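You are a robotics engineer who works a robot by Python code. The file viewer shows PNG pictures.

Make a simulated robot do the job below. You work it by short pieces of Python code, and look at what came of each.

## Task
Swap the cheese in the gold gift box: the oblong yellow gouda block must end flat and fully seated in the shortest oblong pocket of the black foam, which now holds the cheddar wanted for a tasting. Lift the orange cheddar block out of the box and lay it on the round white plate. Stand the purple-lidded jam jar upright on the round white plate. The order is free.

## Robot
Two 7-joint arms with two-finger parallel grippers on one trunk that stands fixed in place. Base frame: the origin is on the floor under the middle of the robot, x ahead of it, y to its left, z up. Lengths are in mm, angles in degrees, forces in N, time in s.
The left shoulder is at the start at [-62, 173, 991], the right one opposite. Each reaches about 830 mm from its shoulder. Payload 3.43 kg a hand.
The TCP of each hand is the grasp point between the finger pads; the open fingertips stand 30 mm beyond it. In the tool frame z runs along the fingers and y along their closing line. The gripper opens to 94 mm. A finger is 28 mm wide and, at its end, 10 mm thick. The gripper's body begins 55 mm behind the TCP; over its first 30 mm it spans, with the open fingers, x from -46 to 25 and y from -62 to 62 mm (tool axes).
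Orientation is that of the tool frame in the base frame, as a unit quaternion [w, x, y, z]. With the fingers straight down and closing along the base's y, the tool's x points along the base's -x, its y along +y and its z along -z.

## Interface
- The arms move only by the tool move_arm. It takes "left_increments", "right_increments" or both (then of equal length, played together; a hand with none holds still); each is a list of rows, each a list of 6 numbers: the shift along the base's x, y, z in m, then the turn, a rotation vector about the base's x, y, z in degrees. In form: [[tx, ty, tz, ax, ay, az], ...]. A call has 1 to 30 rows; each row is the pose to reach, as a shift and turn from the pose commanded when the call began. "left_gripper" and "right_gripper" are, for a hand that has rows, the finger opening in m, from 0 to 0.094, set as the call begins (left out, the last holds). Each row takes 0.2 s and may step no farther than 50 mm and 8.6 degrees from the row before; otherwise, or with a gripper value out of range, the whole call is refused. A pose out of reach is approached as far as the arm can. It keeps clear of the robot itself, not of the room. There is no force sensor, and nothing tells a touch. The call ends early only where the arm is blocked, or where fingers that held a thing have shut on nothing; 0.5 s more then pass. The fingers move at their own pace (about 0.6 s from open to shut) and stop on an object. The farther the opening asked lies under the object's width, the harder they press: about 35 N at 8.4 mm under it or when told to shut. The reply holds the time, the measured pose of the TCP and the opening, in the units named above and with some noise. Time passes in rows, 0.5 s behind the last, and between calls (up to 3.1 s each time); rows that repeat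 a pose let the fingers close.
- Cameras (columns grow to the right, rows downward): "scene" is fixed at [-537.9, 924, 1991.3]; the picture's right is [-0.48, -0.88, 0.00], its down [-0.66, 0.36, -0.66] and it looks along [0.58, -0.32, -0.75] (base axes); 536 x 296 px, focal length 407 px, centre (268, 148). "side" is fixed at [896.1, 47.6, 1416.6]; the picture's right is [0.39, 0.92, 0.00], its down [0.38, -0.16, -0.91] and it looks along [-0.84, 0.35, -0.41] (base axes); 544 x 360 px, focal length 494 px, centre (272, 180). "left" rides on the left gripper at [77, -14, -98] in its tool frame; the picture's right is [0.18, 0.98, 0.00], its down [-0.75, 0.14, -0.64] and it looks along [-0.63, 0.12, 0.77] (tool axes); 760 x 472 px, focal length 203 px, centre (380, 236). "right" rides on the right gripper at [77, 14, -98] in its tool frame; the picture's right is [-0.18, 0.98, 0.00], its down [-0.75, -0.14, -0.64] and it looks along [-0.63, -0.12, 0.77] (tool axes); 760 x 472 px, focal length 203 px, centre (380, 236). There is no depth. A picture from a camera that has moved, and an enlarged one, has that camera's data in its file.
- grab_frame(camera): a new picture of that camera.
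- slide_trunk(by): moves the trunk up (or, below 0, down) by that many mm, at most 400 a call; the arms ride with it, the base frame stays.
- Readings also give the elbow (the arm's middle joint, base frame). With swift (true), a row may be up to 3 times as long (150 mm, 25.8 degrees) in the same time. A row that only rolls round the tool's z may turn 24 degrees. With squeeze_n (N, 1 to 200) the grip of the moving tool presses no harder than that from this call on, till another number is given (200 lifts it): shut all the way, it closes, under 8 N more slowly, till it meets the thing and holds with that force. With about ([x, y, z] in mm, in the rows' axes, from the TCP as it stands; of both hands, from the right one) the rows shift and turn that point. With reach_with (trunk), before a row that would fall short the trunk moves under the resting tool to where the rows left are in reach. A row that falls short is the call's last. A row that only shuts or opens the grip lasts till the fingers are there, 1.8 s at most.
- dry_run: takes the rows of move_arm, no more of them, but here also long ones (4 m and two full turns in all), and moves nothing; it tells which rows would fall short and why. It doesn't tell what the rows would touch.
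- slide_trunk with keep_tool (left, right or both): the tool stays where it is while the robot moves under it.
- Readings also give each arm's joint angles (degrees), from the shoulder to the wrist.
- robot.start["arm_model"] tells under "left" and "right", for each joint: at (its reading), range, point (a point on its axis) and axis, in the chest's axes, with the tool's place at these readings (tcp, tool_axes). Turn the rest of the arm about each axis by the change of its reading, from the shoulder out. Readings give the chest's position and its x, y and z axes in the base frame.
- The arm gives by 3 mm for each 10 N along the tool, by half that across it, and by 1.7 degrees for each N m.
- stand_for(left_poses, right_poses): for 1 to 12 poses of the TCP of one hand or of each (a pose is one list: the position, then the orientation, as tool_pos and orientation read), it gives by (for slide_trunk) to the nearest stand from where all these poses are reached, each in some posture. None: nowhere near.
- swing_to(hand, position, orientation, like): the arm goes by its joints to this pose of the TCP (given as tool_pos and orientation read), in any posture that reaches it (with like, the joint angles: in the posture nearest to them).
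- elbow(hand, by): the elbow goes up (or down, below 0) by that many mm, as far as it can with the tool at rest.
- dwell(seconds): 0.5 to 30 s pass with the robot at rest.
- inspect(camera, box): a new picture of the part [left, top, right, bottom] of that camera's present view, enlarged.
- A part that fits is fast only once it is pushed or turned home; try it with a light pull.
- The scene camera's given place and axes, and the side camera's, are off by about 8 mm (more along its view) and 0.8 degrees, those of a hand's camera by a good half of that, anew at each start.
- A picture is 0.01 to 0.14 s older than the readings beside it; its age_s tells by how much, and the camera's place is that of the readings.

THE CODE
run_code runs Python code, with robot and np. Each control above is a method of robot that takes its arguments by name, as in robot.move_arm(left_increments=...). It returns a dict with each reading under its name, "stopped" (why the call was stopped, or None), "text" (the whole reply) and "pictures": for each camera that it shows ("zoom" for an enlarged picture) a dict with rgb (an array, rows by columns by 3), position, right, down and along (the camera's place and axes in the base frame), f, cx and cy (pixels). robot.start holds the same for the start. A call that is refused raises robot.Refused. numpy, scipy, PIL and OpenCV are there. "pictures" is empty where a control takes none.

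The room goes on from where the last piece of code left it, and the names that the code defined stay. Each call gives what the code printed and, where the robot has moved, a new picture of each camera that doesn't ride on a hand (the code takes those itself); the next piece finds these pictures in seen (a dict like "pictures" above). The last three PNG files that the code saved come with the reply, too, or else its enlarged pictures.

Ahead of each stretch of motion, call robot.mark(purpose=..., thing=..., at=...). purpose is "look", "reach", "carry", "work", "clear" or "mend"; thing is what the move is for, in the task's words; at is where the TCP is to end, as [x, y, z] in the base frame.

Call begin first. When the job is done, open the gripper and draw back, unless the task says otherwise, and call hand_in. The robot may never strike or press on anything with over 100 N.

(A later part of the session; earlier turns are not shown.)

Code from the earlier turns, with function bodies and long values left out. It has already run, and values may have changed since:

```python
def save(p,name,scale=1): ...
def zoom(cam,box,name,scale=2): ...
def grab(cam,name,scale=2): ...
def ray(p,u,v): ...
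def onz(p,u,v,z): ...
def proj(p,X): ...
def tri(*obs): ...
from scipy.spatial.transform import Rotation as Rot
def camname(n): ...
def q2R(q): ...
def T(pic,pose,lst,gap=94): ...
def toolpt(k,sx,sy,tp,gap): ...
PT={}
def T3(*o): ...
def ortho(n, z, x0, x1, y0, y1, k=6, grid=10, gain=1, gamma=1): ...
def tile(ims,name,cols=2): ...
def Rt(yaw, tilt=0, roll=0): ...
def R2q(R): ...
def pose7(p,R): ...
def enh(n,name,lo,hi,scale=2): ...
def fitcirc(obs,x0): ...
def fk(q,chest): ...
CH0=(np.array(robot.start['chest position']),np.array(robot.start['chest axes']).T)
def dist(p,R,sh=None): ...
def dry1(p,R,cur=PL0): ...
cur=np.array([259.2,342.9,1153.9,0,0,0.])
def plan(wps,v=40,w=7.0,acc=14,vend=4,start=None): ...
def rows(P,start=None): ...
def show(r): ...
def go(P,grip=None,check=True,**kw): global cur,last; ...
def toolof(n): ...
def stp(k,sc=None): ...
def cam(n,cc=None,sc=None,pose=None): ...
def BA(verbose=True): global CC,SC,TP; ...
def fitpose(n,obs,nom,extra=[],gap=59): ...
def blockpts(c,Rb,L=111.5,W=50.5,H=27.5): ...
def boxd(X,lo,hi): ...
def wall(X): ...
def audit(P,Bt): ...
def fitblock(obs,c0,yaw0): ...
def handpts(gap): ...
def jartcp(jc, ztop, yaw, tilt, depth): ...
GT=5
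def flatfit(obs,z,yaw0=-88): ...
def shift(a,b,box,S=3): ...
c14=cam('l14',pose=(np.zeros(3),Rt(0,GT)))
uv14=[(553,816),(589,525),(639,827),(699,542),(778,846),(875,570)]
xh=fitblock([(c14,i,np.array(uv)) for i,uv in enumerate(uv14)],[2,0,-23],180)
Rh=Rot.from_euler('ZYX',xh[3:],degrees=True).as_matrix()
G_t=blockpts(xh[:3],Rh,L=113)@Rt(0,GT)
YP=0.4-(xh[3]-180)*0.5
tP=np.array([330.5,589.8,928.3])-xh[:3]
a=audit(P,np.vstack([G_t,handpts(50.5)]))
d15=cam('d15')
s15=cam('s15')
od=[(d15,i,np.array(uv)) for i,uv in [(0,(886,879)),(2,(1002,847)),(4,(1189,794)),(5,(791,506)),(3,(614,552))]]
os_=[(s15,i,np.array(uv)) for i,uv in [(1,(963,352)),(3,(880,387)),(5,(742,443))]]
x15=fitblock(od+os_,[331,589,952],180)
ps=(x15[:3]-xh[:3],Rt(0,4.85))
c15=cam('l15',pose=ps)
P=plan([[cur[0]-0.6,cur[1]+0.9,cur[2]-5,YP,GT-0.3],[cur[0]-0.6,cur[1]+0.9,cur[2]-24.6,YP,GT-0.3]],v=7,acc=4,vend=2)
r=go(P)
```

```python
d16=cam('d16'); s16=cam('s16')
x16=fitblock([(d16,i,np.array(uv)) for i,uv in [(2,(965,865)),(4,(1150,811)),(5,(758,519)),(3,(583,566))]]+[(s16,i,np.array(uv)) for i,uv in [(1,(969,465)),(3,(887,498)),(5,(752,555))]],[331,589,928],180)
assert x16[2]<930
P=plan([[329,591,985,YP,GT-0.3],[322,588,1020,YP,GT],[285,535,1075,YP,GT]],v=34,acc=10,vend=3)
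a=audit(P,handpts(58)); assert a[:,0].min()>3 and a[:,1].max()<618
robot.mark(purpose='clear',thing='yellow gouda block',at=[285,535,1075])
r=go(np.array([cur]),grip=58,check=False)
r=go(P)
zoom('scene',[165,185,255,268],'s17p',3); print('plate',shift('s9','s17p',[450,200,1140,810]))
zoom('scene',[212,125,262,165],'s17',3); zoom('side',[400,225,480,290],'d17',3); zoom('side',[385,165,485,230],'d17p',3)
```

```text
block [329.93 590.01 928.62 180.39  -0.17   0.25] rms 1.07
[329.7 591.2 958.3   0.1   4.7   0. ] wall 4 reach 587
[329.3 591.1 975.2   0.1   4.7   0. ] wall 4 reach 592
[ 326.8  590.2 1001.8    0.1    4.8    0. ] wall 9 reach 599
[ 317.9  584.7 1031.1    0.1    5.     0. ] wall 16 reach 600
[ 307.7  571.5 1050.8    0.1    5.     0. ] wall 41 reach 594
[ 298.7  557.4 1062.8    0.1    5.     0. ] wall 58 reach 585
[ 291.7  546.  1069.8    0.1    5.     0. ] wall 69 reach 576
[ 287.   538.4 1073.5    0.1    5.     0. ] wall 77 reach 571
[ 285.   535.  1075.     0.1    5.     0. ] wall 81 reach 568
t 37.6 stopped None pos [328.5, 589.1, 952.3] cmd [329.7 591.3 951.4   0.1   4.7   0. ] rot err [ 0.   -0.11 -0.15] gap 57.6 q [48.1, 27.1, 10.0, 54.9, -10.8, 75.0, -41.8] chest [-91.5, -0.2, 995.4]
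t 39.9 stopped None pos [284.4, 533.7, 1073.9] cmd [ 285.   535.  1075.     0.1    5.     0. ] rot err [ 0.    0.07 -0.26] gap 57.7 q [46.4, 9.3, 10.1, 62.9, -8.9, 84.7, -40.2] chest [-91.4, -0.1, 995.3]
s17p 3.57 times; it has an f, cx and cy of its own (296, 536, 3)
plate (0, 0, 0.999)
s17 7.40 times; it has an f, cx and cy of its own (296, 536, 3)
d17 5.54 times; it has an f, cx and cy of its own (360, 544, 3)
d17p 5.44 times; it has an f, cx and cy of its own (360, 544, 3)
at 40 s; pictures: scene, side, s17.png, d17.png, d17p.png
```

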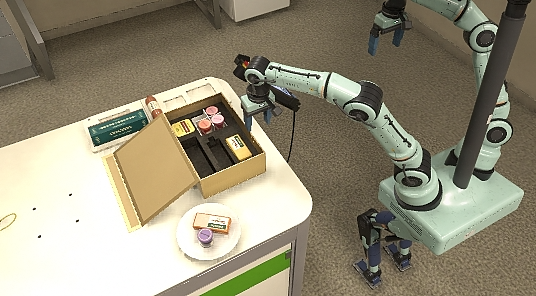

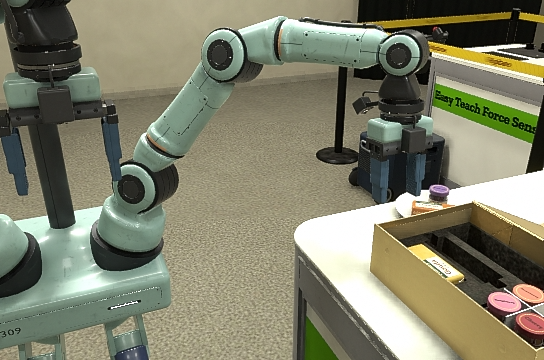

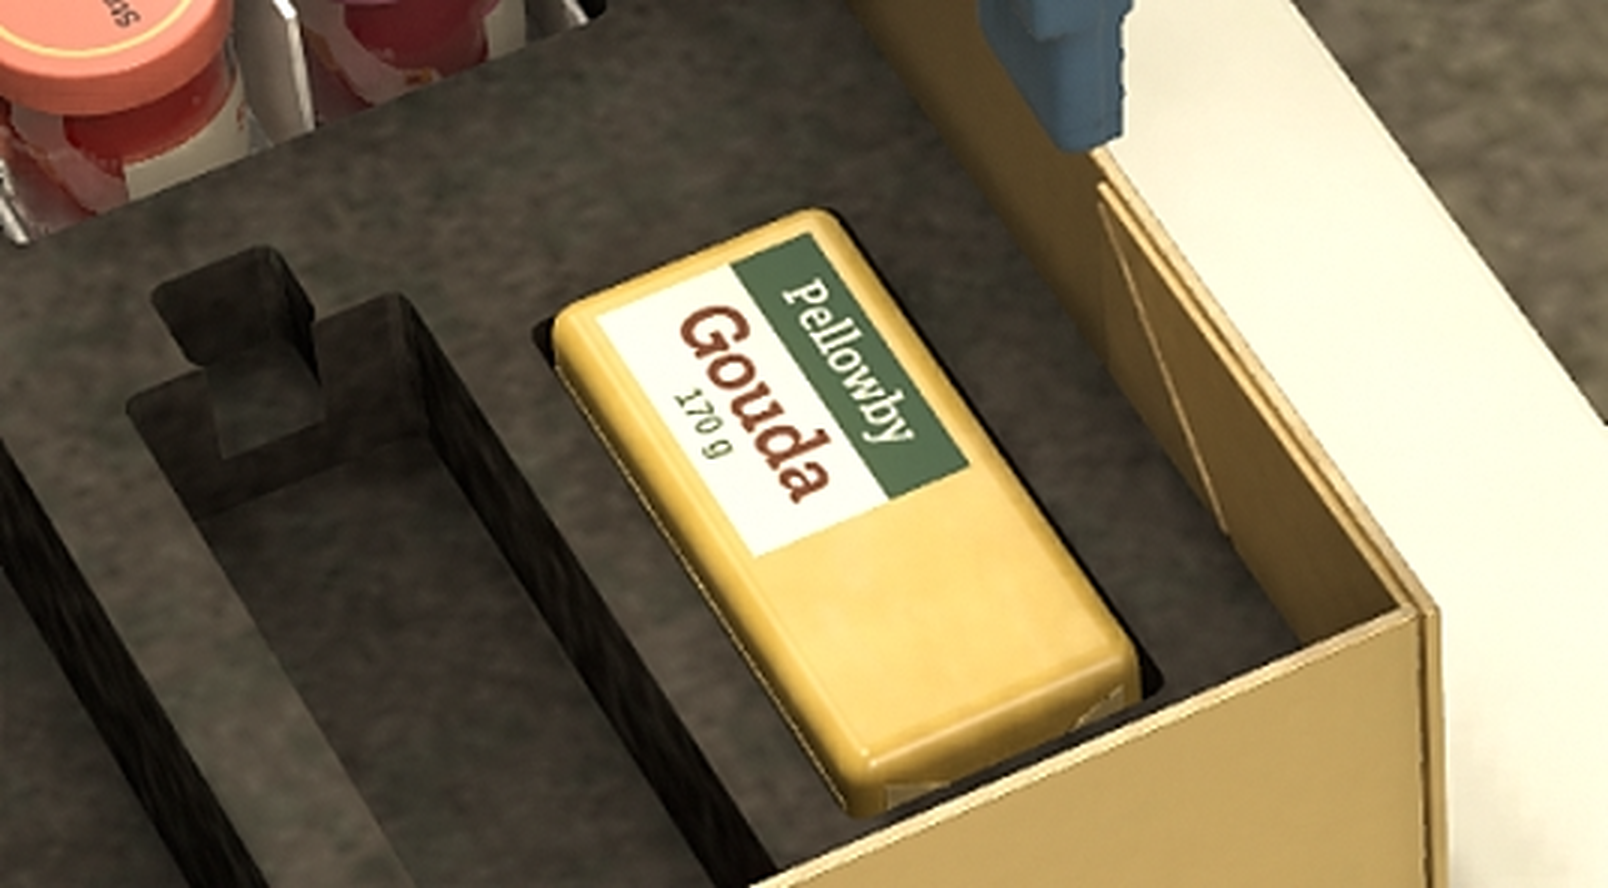

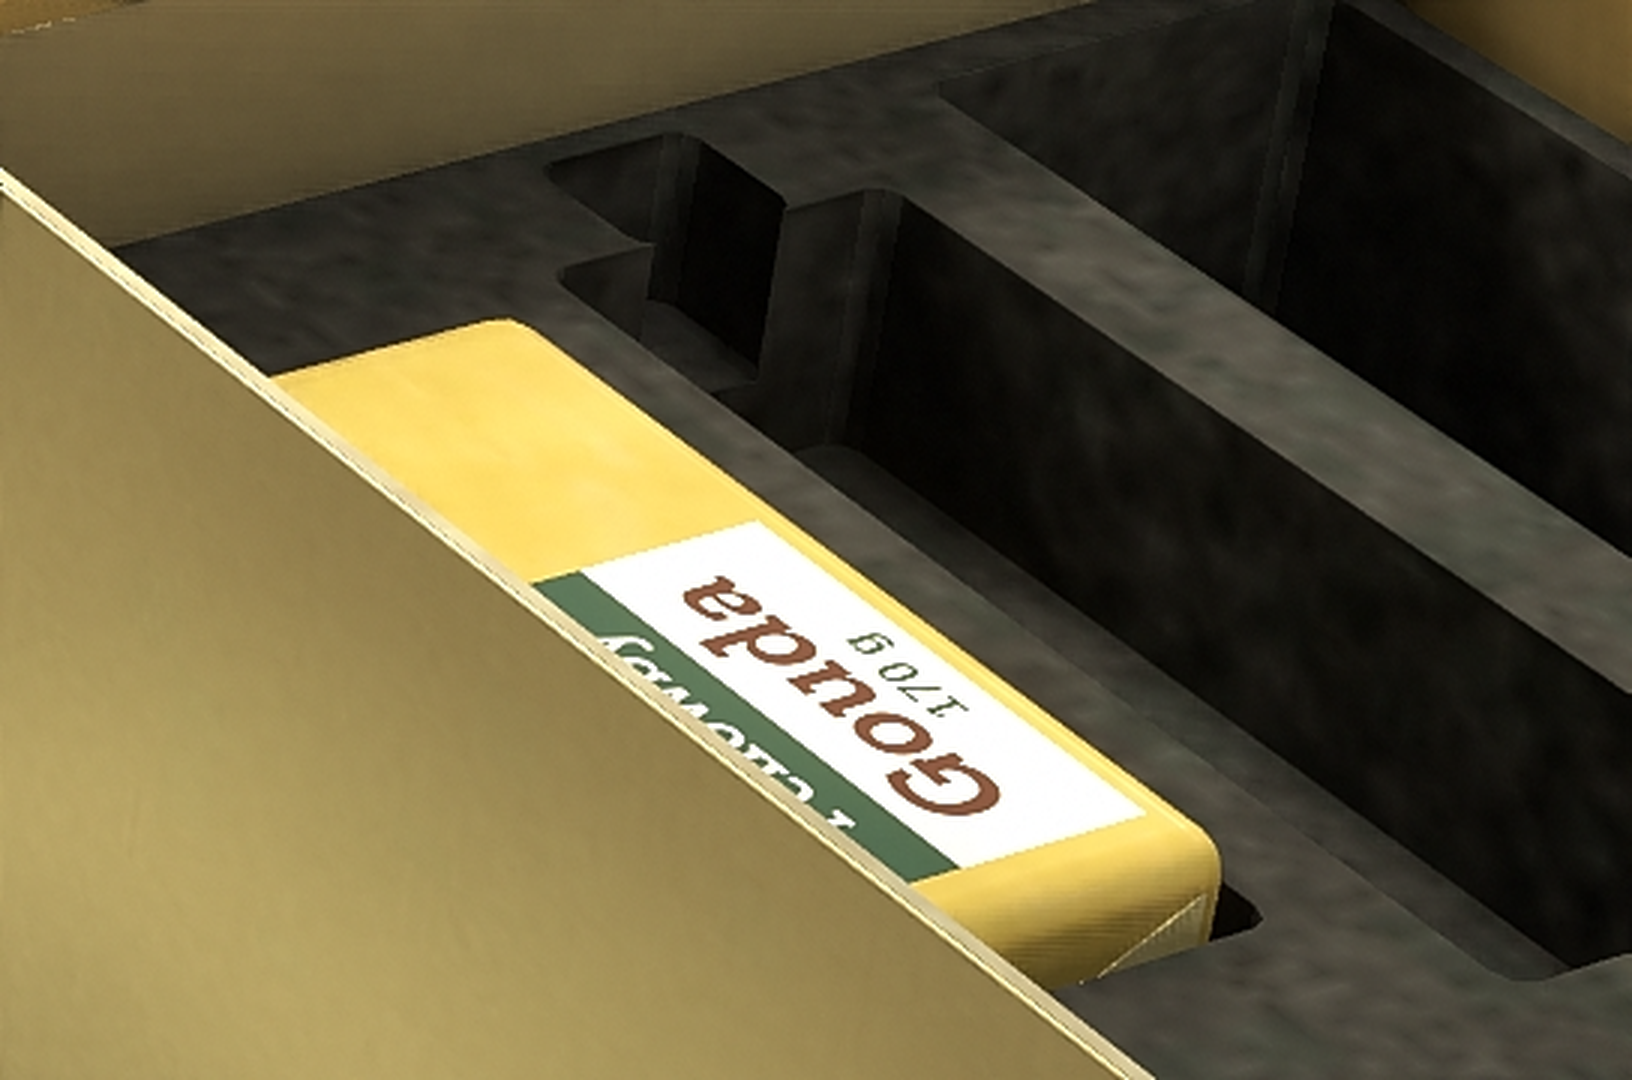

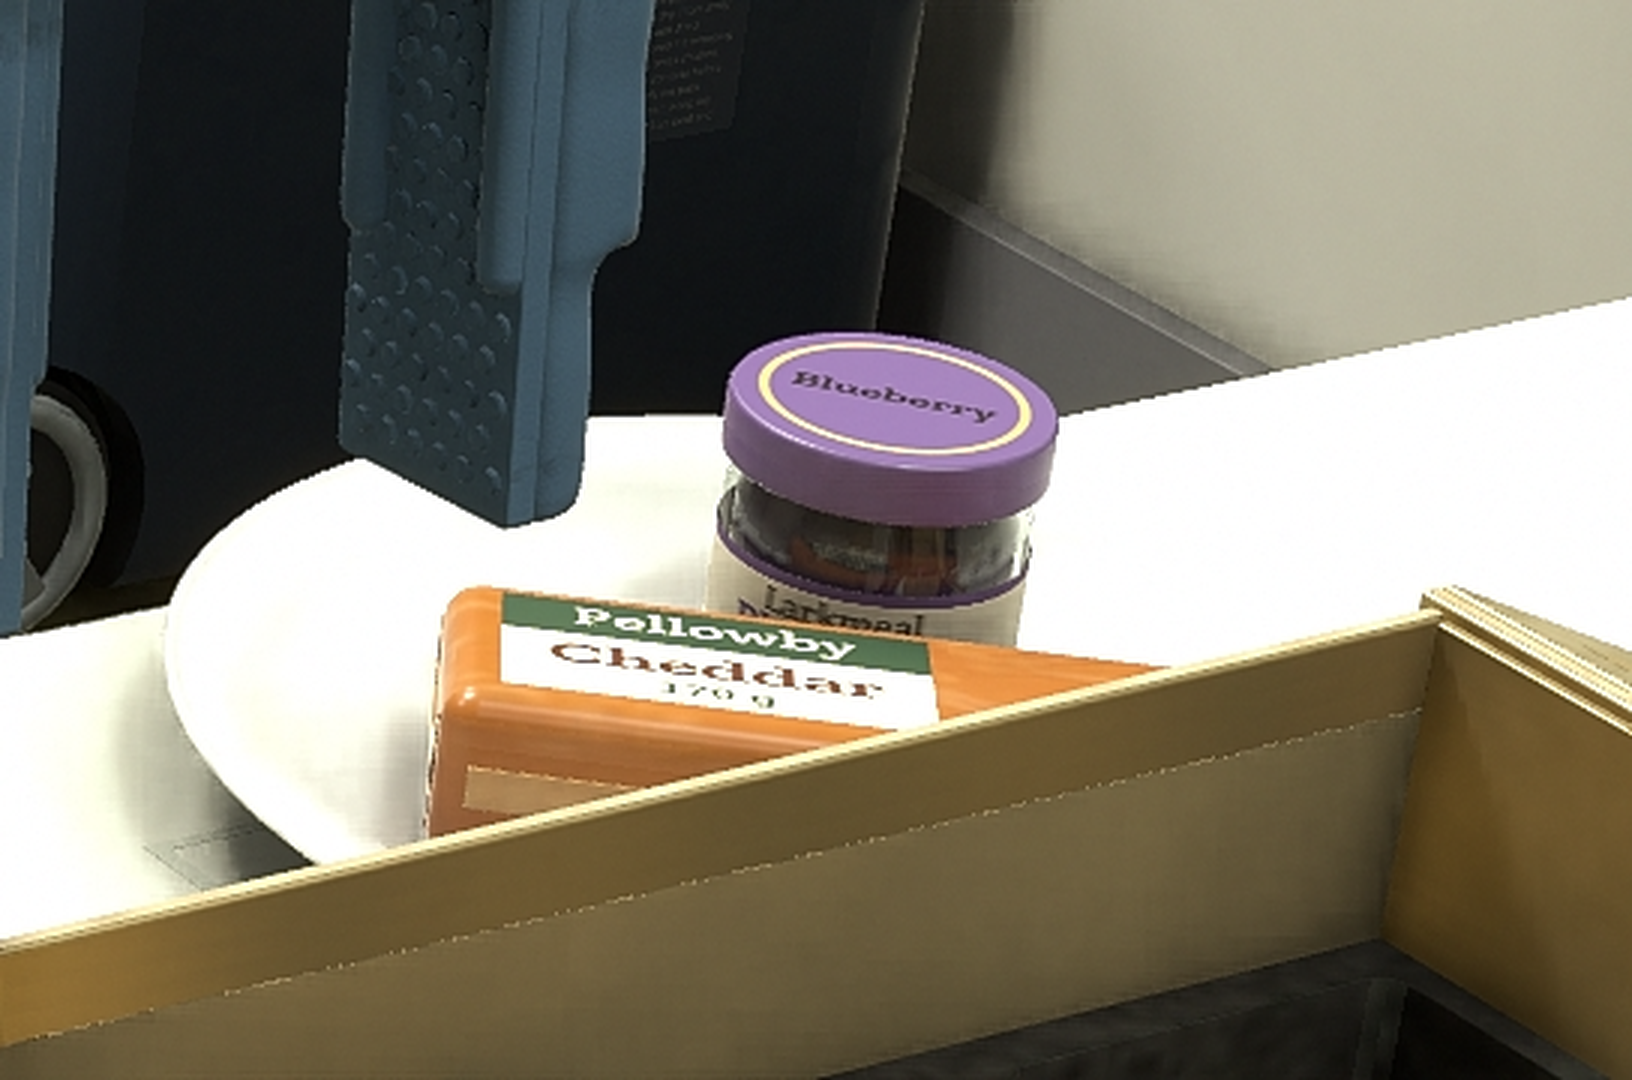

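```python
d17=cam('d17'); s17=cam('s17')
x17=fitblock([(d17,i,np.array(uv)) for i,uv in [(2,(961,868)),(4,(1146,814)),(5,(755,521)),(3,(579,570))]]+[(s17,i,np.array(uv)) for i,uv in [(0,(809,231)),(2,(730,264)),(4,(598,318)),(1,(972,466)),(3,(890,500)),(5,(755,557))]],[331,589,928],180)
print('jar top',T3(('s17p',751,530),('d17p',895,398)))
```

```text
block [329.81 589.66 928.23 180.47  -0.12   0.21] rms 0.77
jar top (array([ 75.3, 824.1, 914.4]), [0.2, 0.2])
at 40 s; pictures: none, as the robot has not moved
```

Request:
hand_in()

```text
Handed in.
```

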